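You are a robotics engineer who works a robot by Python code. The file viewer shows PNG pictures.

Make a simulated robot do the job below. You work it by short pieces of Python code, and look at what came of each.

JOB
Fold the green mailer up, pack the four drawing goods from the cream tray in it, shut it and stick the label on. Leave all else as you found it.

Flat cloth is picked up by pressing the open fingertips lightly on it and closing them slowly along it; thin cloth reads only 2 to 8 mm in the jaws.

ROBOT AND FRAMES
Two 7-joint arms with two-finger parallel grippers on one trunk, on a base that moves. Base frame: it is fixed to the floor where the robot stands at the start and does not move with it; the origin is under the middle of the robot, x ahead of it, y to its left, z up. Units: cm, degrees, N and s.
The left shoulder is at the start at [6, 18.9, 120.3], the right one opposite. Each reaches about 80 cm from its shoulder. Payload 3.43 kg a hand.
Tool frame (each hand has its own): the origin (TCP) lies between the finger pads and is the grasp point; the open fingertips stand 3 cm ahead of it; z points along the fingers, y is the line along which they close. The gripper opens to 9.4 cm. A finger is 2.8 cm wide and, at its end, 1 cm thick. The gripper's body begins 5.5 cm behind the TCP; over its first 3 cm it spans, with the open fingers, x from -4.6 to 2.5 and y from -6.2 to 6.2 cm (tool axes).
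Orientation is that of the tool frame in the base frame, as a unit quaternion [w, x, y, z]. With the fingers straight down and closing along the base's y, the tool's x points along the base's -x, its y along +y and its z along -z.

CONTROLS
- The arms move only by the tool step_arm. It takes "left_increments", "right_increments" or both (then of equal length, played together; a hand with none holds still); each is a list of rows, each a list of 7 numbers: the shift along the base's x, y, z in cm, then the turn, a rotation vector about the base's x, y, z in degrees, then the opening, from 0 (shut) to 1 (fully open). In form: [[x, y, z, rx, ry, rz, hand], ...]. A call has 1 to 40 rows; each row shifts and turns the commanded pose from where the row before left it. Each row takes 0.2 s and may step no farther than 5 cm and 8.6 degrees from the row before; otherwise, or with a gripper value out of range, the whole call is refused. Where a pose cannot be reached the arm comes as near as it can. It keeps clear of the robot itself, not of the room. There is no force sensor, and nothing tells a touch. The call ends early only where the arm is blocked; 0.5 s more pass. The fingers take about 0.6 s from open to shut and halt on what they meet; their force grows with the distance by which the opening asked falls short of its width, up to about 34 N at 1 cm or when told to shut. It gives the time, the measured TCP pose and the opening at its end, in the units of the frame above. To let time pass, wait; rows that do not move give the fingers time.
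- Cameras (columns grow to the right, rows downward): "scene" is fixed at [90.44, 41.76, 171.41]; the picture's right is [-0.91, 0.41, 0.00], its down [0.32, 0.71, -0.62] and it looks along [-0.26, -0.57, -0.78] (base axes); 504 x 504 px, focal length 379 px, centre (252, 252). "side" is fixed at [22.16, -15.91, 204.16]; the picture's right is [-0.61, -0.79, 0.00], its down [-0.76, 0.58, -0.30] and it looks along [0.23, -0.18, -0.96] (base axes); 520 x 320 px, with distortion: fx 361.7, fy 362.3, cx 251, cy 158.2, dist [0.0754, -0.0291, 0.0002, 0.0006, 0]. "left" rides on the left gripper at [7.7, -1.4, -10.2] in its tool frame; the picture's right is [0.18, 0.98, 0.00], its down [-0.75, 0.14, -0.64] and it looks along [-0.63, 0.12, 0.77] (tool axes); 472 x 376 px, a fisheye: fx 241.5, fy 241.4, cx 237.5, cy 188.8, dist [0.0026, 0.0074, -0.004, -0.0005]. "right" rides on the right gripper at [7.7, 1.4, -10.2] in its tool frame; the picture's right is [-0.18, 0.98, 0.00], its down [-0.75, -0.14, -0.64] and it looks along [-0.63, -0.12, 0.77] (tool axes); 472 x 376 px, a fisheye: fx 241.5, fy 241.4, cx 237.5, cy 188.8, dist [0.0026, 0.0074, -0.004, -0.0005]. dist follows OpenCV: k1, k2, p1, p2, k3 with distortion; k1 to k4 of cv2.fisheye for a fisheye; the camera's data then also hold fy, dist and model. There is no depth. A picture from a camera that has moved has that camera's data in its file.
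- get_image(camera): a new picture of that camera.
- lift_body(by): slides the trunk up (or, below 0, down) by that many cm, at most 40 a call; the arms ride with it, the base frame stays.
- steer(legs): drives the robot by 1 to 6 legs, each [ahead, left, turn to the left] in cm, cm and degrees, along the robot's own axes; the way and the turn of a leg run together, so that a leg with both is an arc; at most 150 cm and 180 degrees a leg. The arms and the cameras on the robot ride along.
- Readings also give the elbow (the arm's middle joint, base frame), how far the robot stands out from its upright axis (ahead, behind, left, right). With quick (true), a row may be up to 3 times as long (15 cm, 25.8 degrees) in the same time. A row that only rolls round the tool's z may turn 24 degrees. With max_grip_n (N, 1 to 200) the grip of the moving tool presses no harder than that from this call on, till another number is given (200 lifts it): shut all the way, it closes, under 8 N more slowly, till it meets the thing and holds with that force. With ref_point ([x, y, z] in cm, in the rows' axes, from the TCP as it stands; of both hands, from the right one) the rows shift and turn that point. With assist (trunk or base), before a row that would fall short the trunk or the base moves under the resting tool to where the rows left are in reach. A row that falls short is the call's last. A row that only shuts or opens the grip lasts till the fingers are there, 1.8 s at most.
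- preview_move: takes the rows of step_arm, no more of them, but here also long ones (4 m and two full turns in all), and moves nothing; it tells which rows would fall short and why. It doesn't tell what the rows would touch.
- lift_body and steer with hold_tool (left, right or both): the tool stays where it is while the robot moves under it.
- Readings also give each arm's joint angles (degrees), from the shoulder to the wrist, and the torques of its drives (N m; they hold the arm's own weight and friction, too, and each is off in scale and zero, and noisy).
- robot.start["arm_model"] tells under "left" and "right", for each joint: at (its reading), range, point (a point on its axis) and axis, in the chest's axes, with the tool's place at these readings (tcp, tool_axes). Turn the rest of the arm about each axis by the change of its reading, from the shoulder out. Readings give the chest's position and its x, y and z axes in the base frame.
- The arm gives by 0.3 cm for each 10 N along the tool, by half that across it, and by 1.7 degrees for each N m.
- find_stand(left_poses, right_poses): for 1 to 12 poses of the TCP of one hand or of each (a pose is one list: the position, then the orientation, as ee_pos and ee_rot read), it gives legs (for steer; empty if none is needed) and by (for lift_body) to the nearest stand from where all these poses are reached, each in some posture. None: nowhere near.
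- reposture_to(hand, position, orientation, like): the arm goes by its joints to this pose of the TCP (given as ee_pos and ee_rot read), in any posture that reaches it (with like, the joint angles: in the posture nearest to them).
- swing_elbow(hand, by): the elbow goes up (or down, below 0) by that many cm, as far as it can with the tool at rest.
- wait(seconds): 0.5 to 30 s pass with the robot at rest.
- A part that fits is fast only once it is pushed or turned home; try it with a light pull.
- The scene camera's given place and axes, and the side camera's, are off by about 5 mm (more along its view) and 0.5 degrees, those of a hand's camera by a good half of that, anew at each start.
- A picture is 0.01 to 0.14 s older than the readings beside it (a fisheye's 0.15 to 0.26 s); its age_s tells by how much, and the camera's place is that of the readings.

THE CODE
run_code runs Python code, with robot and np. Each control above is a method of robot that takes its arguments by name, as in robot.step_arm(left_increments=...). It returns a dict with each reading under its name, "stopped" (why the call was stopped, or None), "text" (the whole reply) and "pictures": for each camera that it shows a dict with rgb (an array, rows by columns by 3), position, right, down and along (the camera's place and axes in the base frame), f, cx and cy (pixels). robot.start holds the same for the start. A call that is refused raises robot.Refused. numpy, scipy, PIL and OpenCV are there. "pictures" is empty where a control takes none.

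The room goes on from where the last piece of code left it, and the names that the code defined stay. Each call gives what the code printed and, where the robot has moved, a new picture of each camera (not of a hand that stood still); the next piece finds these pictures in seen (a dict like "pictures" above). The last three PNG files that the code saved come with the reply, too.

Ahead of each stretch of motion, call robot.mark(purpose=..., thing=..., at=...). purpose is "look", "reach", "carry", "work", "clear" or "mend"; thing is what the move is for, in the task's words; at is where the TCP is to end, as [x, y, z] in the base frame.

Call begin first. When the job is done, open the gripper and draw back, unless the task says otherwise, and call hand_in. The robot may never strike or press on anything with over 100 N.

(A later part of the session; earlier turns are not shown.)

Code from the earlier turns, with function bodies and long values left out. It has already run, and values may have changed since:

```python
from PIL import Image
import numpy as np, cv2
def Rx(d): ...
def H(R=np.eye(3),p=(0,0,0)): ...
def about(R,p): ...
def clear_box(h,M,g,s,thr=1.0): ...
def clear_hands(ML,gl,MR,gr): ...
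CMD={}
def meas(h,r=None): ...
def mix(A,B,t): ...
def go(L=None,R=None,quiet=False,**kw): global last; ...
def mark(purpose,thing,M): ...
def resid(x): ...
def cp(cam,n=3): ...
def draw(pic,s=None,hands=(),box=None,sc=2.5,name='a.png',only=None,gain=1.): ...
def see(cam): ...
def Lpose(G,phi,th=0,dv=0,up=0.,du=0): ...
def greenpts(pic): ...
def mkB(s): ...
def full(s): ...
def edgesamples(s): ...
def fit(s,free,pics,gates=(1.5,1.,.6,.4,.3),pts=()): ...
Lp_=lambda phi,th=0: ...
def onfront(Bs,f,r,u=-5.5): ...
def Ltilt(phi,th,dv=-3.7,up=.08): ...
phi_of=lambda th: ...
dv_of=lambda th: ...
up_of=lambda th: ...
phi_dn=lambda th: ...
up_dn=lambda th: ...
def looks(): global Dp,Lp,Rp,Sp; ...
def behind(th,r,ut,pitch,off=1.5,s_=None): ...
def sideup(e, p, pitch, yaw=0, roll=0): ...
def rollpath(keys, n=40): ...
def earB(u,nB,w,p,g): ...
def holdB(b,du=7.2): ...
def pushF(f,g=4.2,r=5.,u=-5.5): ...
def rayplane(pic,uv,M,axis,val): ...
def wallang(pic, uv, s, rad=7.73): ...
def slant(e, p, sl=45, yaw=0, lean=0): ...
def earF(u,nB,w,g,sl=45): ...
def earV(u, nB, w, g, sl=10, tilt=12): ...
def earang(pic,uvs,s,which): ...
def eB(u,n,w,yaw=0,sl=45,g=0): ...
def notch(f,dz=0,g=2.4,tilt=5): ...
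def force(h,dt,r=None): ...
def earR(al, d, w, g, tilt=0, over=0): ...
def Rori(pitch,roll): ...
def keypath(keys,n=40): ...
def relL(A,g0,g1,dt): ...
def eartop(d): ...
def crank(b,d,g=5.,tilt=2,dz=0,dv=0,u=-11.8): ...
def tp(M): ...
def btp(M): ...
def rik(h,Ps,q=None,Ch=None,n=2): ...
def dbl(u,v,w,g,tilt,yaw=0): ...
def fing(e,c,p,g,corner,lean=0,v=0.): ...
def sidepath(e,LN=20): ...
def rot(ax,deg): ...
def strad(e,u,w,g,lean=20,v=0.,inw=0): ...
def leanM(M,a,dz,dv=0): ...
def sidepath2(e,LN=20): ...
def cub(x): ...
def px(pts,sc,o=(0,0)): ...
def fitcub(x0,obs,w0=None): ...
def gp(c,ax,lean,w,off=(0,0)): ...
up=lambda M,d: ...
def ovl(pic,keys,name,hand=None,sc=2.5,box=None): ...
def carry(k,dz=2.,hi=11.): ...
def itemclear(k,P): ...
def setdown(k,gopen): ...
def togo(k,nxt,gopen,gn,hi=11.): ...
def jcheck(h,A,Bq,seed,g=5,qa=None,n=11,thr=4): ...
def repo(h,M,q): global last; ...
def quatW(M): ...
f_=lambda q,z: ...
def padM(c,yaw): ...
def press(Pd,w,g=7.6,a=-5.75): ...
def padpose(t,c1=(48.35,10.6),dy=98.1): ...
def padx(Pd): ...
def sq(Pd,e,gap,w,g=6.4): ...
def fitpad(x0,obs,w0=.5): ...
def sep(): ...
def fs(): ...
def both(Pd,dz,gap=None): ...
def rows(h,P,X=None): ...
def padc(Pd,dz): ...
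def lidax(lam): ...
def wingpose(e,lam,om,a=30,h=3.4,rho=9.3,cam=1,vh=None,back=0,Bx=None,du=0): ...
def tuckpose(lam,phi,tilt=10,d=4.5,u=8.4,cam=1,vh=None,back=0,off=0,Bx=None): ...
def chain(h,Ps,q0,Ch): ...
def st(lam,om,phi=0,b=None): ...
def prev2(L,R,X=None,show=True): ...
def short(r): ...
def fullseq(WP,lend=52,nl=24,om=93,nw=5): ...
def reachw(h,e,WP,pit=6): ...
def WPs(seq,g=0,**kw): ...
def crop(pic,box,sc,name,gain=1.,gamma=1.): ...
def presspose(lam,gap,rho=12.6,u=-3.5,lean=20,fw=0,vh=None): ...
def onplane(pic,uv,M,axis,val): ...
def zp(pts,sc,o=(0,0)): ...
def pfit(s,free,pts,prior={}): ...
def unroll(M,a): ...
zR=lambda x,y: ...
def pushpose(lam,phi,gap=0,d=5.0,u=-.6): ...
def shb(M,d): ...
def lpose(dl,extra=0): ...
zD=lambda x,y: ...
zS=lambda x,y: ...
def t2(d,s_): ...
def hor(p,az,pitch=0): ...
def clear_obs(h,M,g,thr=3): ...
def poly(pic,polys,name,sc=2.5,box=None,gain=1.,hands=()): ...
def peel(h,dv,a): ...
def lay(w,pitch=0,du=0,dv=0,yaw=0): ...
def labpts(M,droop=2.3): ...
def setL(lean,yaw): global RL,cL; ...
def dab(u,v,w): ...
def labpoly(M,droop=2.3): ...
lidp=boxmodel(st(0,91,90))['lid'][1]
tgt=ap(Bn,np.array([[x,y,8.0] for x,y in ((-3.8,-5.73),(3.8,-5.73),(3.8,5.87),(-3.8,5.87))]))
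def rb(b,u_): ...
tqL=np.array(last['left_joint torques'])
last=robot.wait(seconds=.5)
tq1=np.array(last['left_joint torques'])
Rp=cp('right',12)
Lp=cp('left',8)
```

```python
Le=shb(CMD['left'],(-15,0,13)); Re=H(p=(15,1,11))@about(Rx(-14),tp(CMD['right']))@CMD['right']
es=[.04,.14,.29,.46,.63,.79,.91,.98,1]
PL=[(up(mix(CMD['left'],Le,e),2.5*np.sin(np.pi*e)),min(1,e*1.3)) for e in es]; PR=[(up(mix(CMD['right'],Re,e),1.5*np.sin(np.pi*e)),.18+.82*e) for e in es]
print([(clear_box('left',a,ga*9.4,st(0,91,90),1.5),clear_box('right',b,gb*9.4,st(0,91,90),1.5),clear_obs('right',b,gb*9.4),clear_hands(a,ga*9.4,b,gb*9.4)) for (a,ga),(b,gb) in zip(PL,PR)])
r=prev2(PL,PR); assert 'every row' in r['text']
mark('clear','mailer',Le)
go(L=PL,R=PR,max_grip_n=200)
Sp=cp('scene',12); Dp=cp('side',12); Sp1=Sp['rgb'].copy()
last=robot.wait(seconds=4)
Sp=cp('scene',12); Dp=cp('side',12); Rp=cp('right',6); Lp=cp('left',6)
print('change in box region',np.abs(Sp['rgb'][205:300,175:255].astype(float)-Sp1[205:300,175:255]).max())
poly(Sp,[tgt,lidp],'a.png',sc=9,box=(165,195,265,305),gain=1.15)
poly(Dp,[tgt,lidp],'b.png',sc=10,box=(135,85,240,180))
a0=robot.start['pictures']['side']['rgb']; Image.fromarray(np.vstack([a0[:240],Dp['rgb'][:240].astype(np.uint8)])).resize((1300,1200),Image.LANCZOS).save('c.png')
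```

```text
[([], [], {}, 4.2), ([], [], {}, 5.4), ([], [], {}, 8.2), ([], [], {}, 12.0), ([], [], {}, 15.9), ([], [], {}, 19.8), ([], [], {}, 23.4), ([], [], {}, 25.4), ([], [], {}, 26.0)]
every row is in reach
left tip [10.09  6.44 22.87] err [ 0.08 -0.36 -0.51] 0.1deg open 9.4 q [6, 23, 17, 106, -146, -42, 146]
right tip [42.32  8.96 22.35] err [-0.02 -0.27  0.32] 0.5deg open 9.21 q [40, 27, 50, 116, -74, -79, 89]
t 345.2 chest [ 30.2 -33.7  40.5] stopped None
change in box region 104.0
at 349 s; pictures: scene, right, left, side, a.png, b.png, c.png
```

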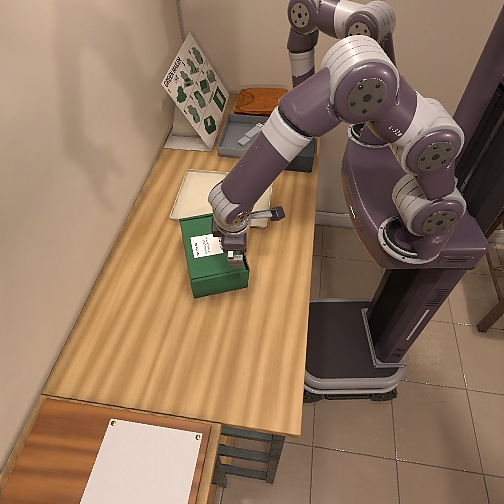

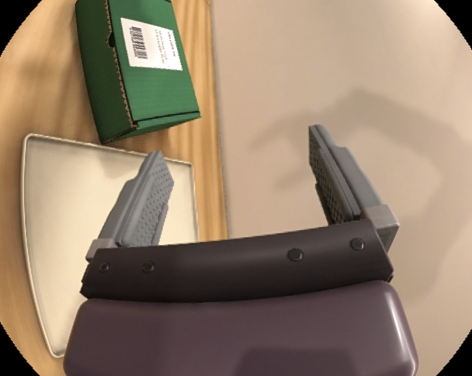

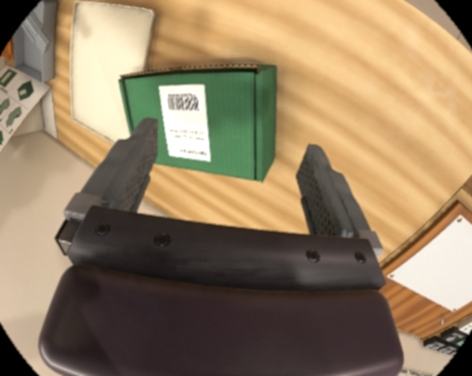

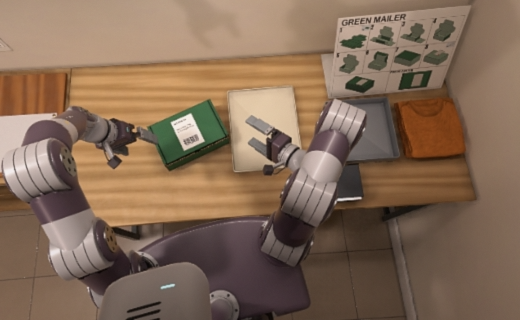

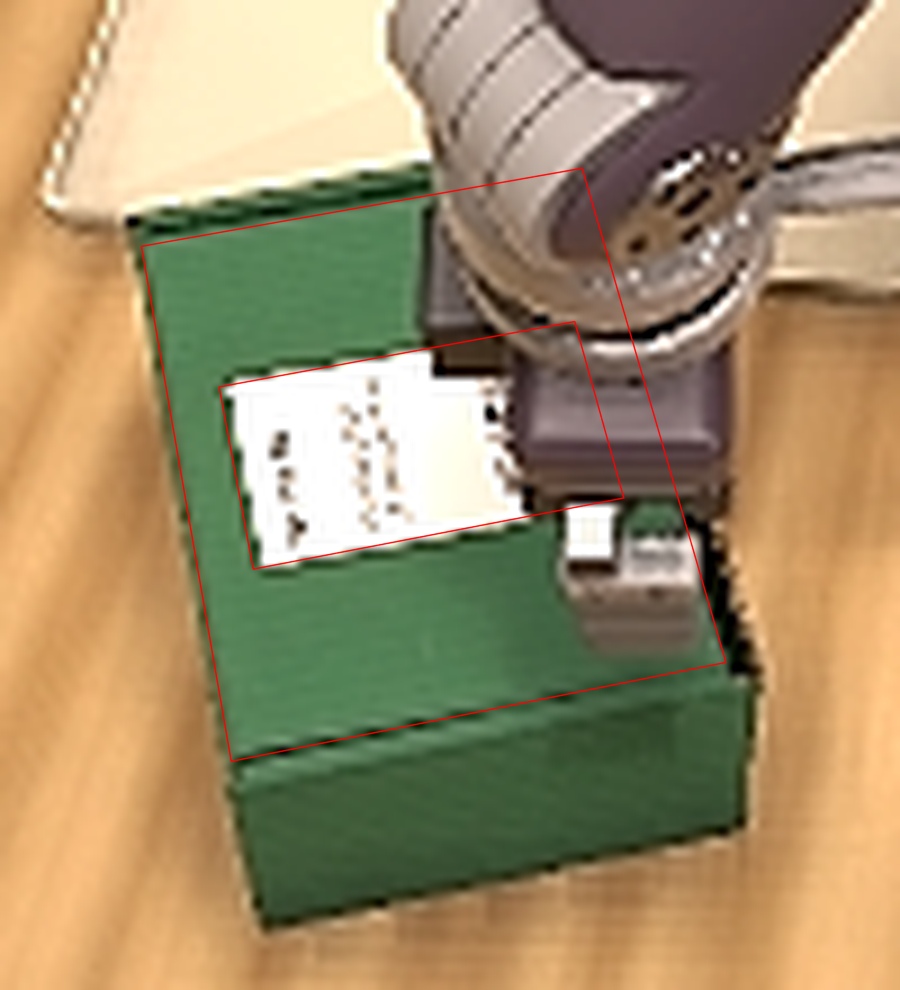

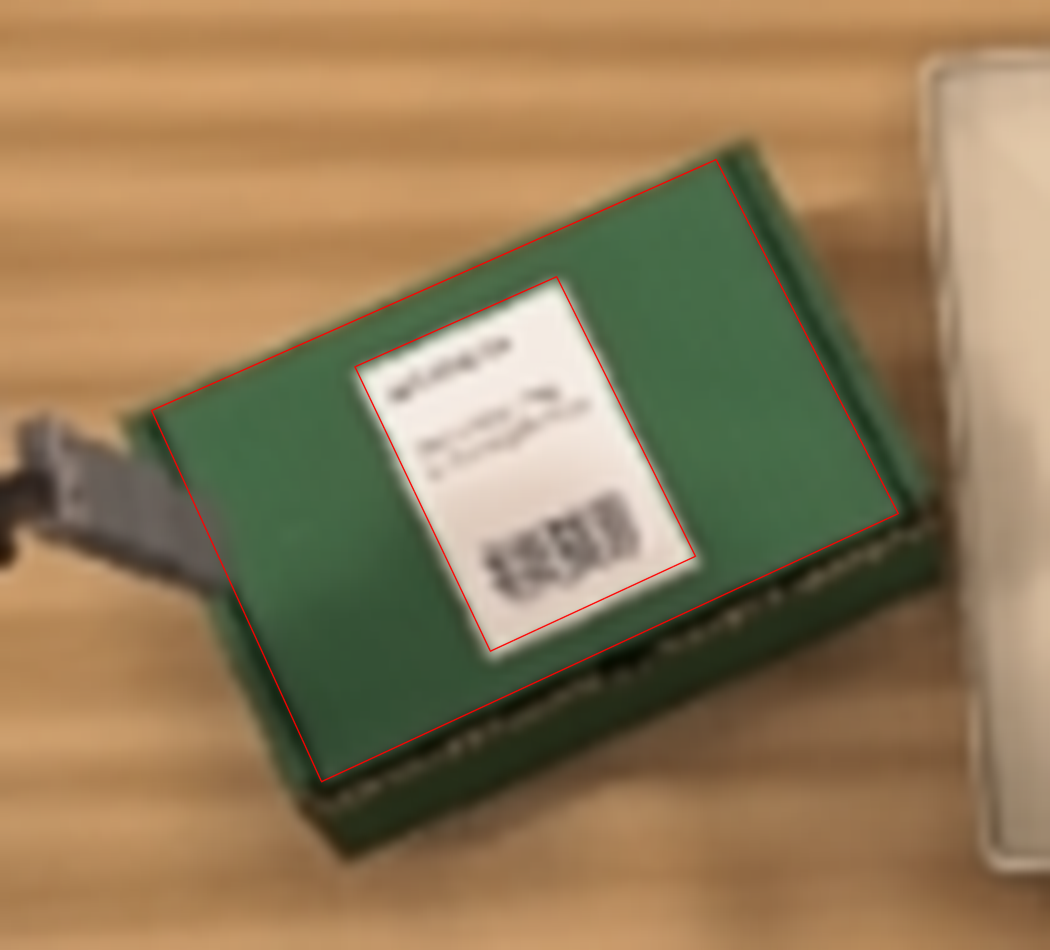

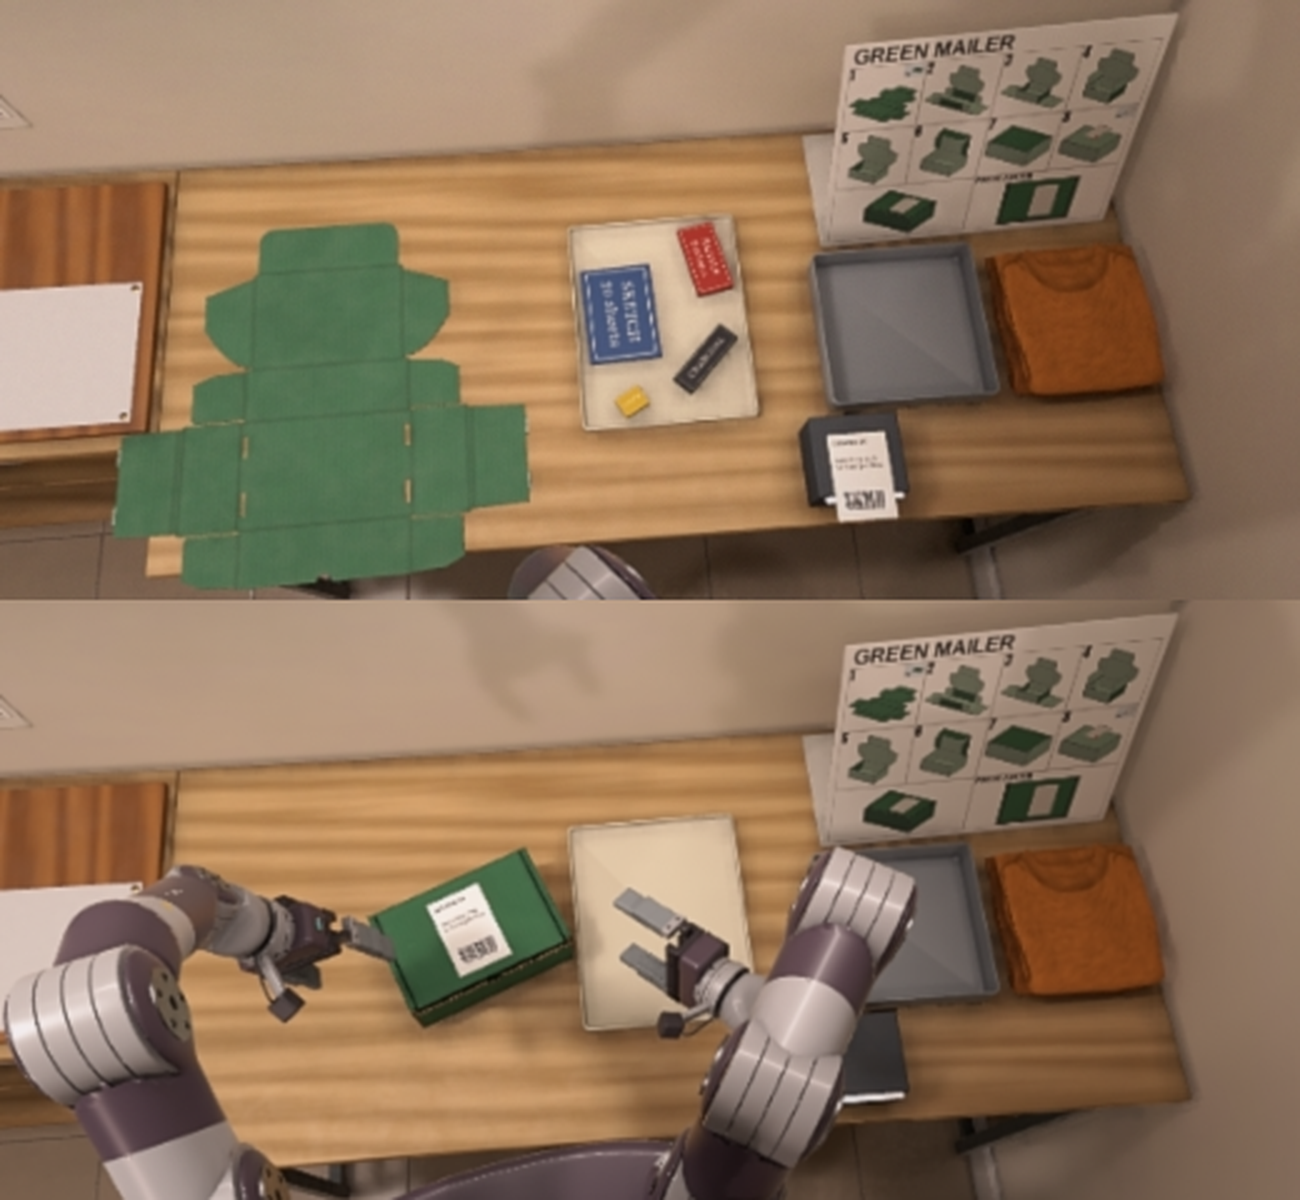

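```python
Rp=cp('right',10); Lp=cp('left',10)
crop(Rp,(60,0,220,155),6.5,'a.png',1.15,.8); crop(Lp,(105,45,295,195),6,'b.png',1.15,.8)
draw(Rp,st(-1,91,90),sc=6.5,box=(60,0,220,155),name='c.png',gain=1.3,only=['lid','front','rR','oR'])
```

```text
at 349 s; pictures: a.png, b.png, c.png
```

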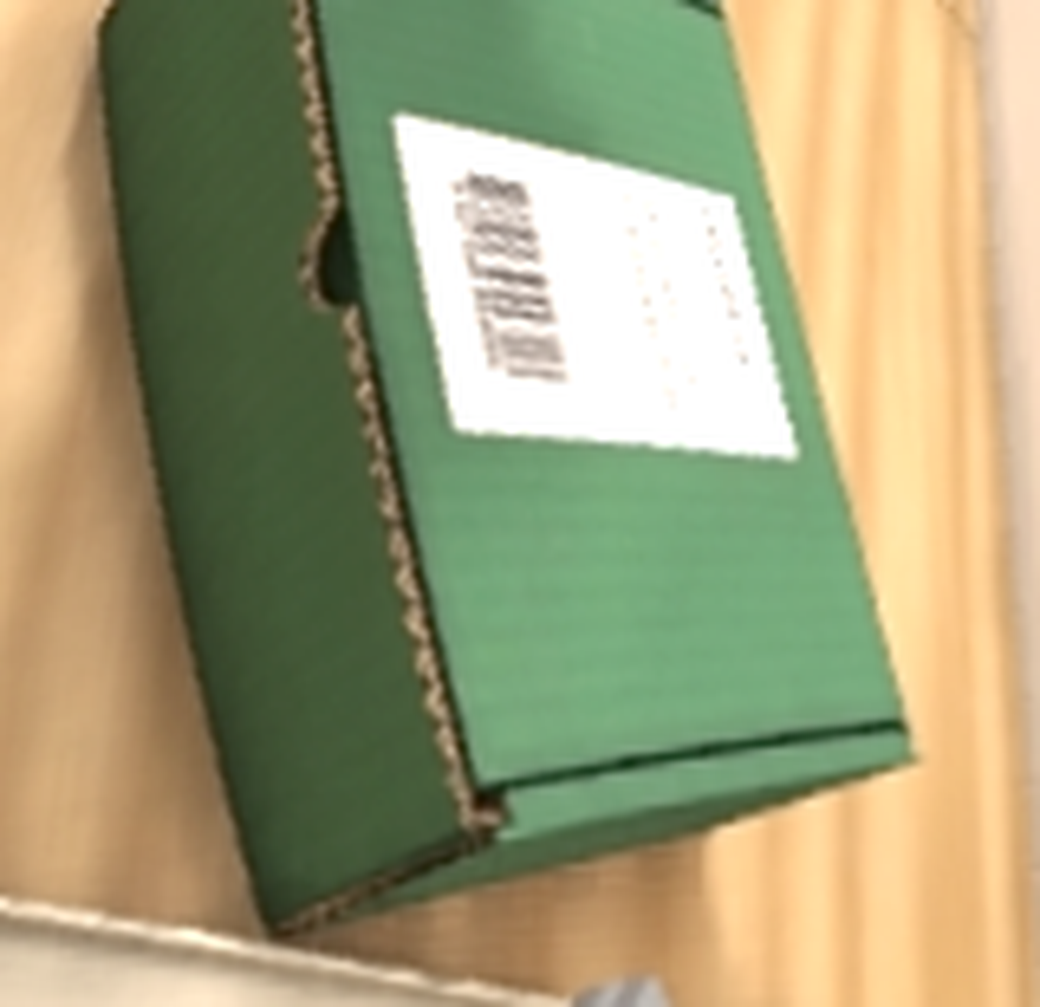

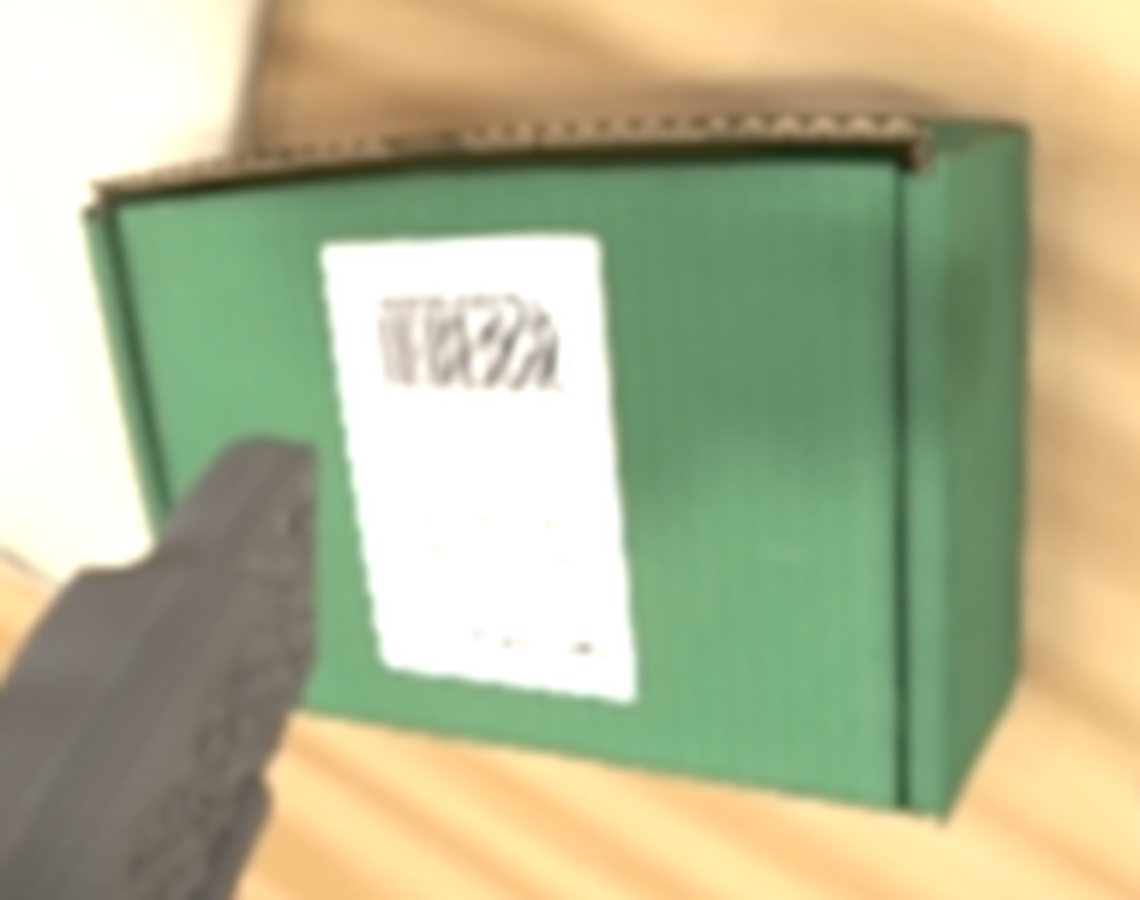

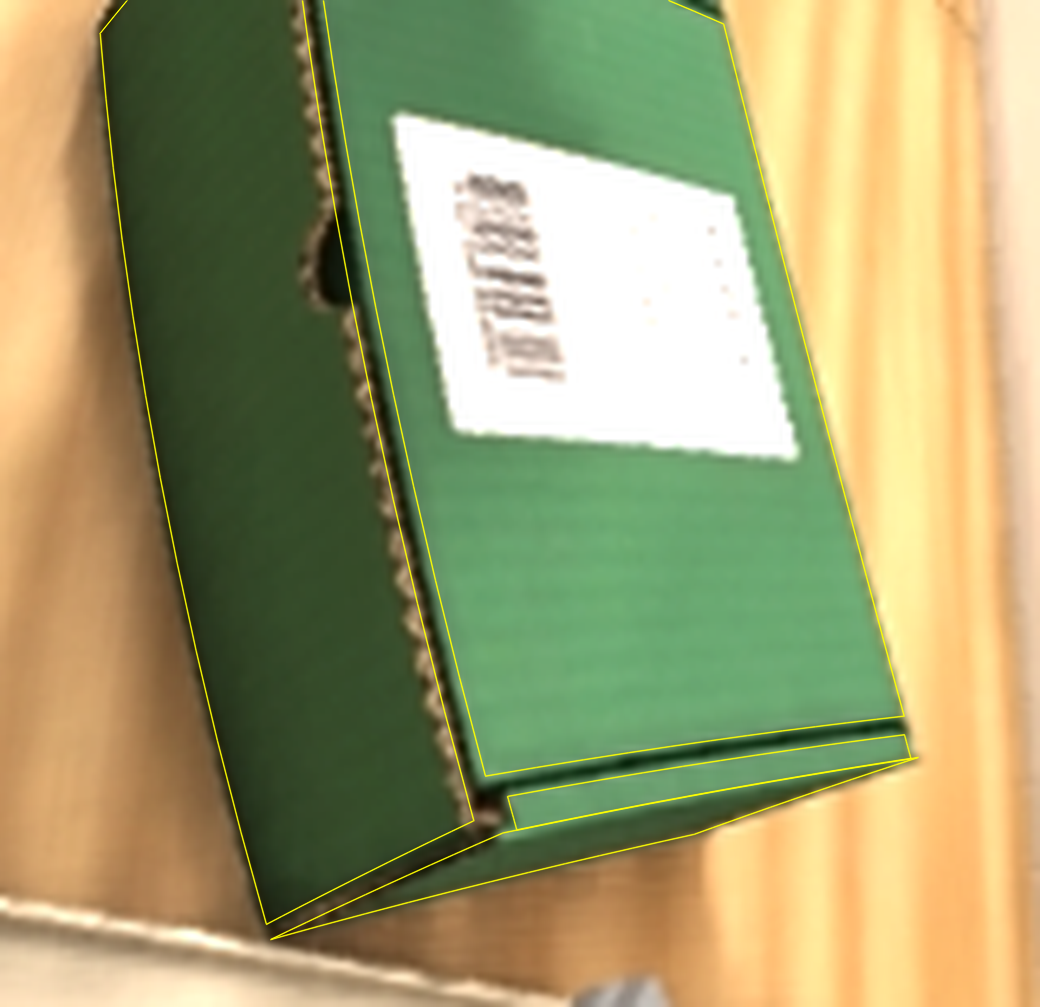

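Request:
hand_in()

```text
Handed in.
```

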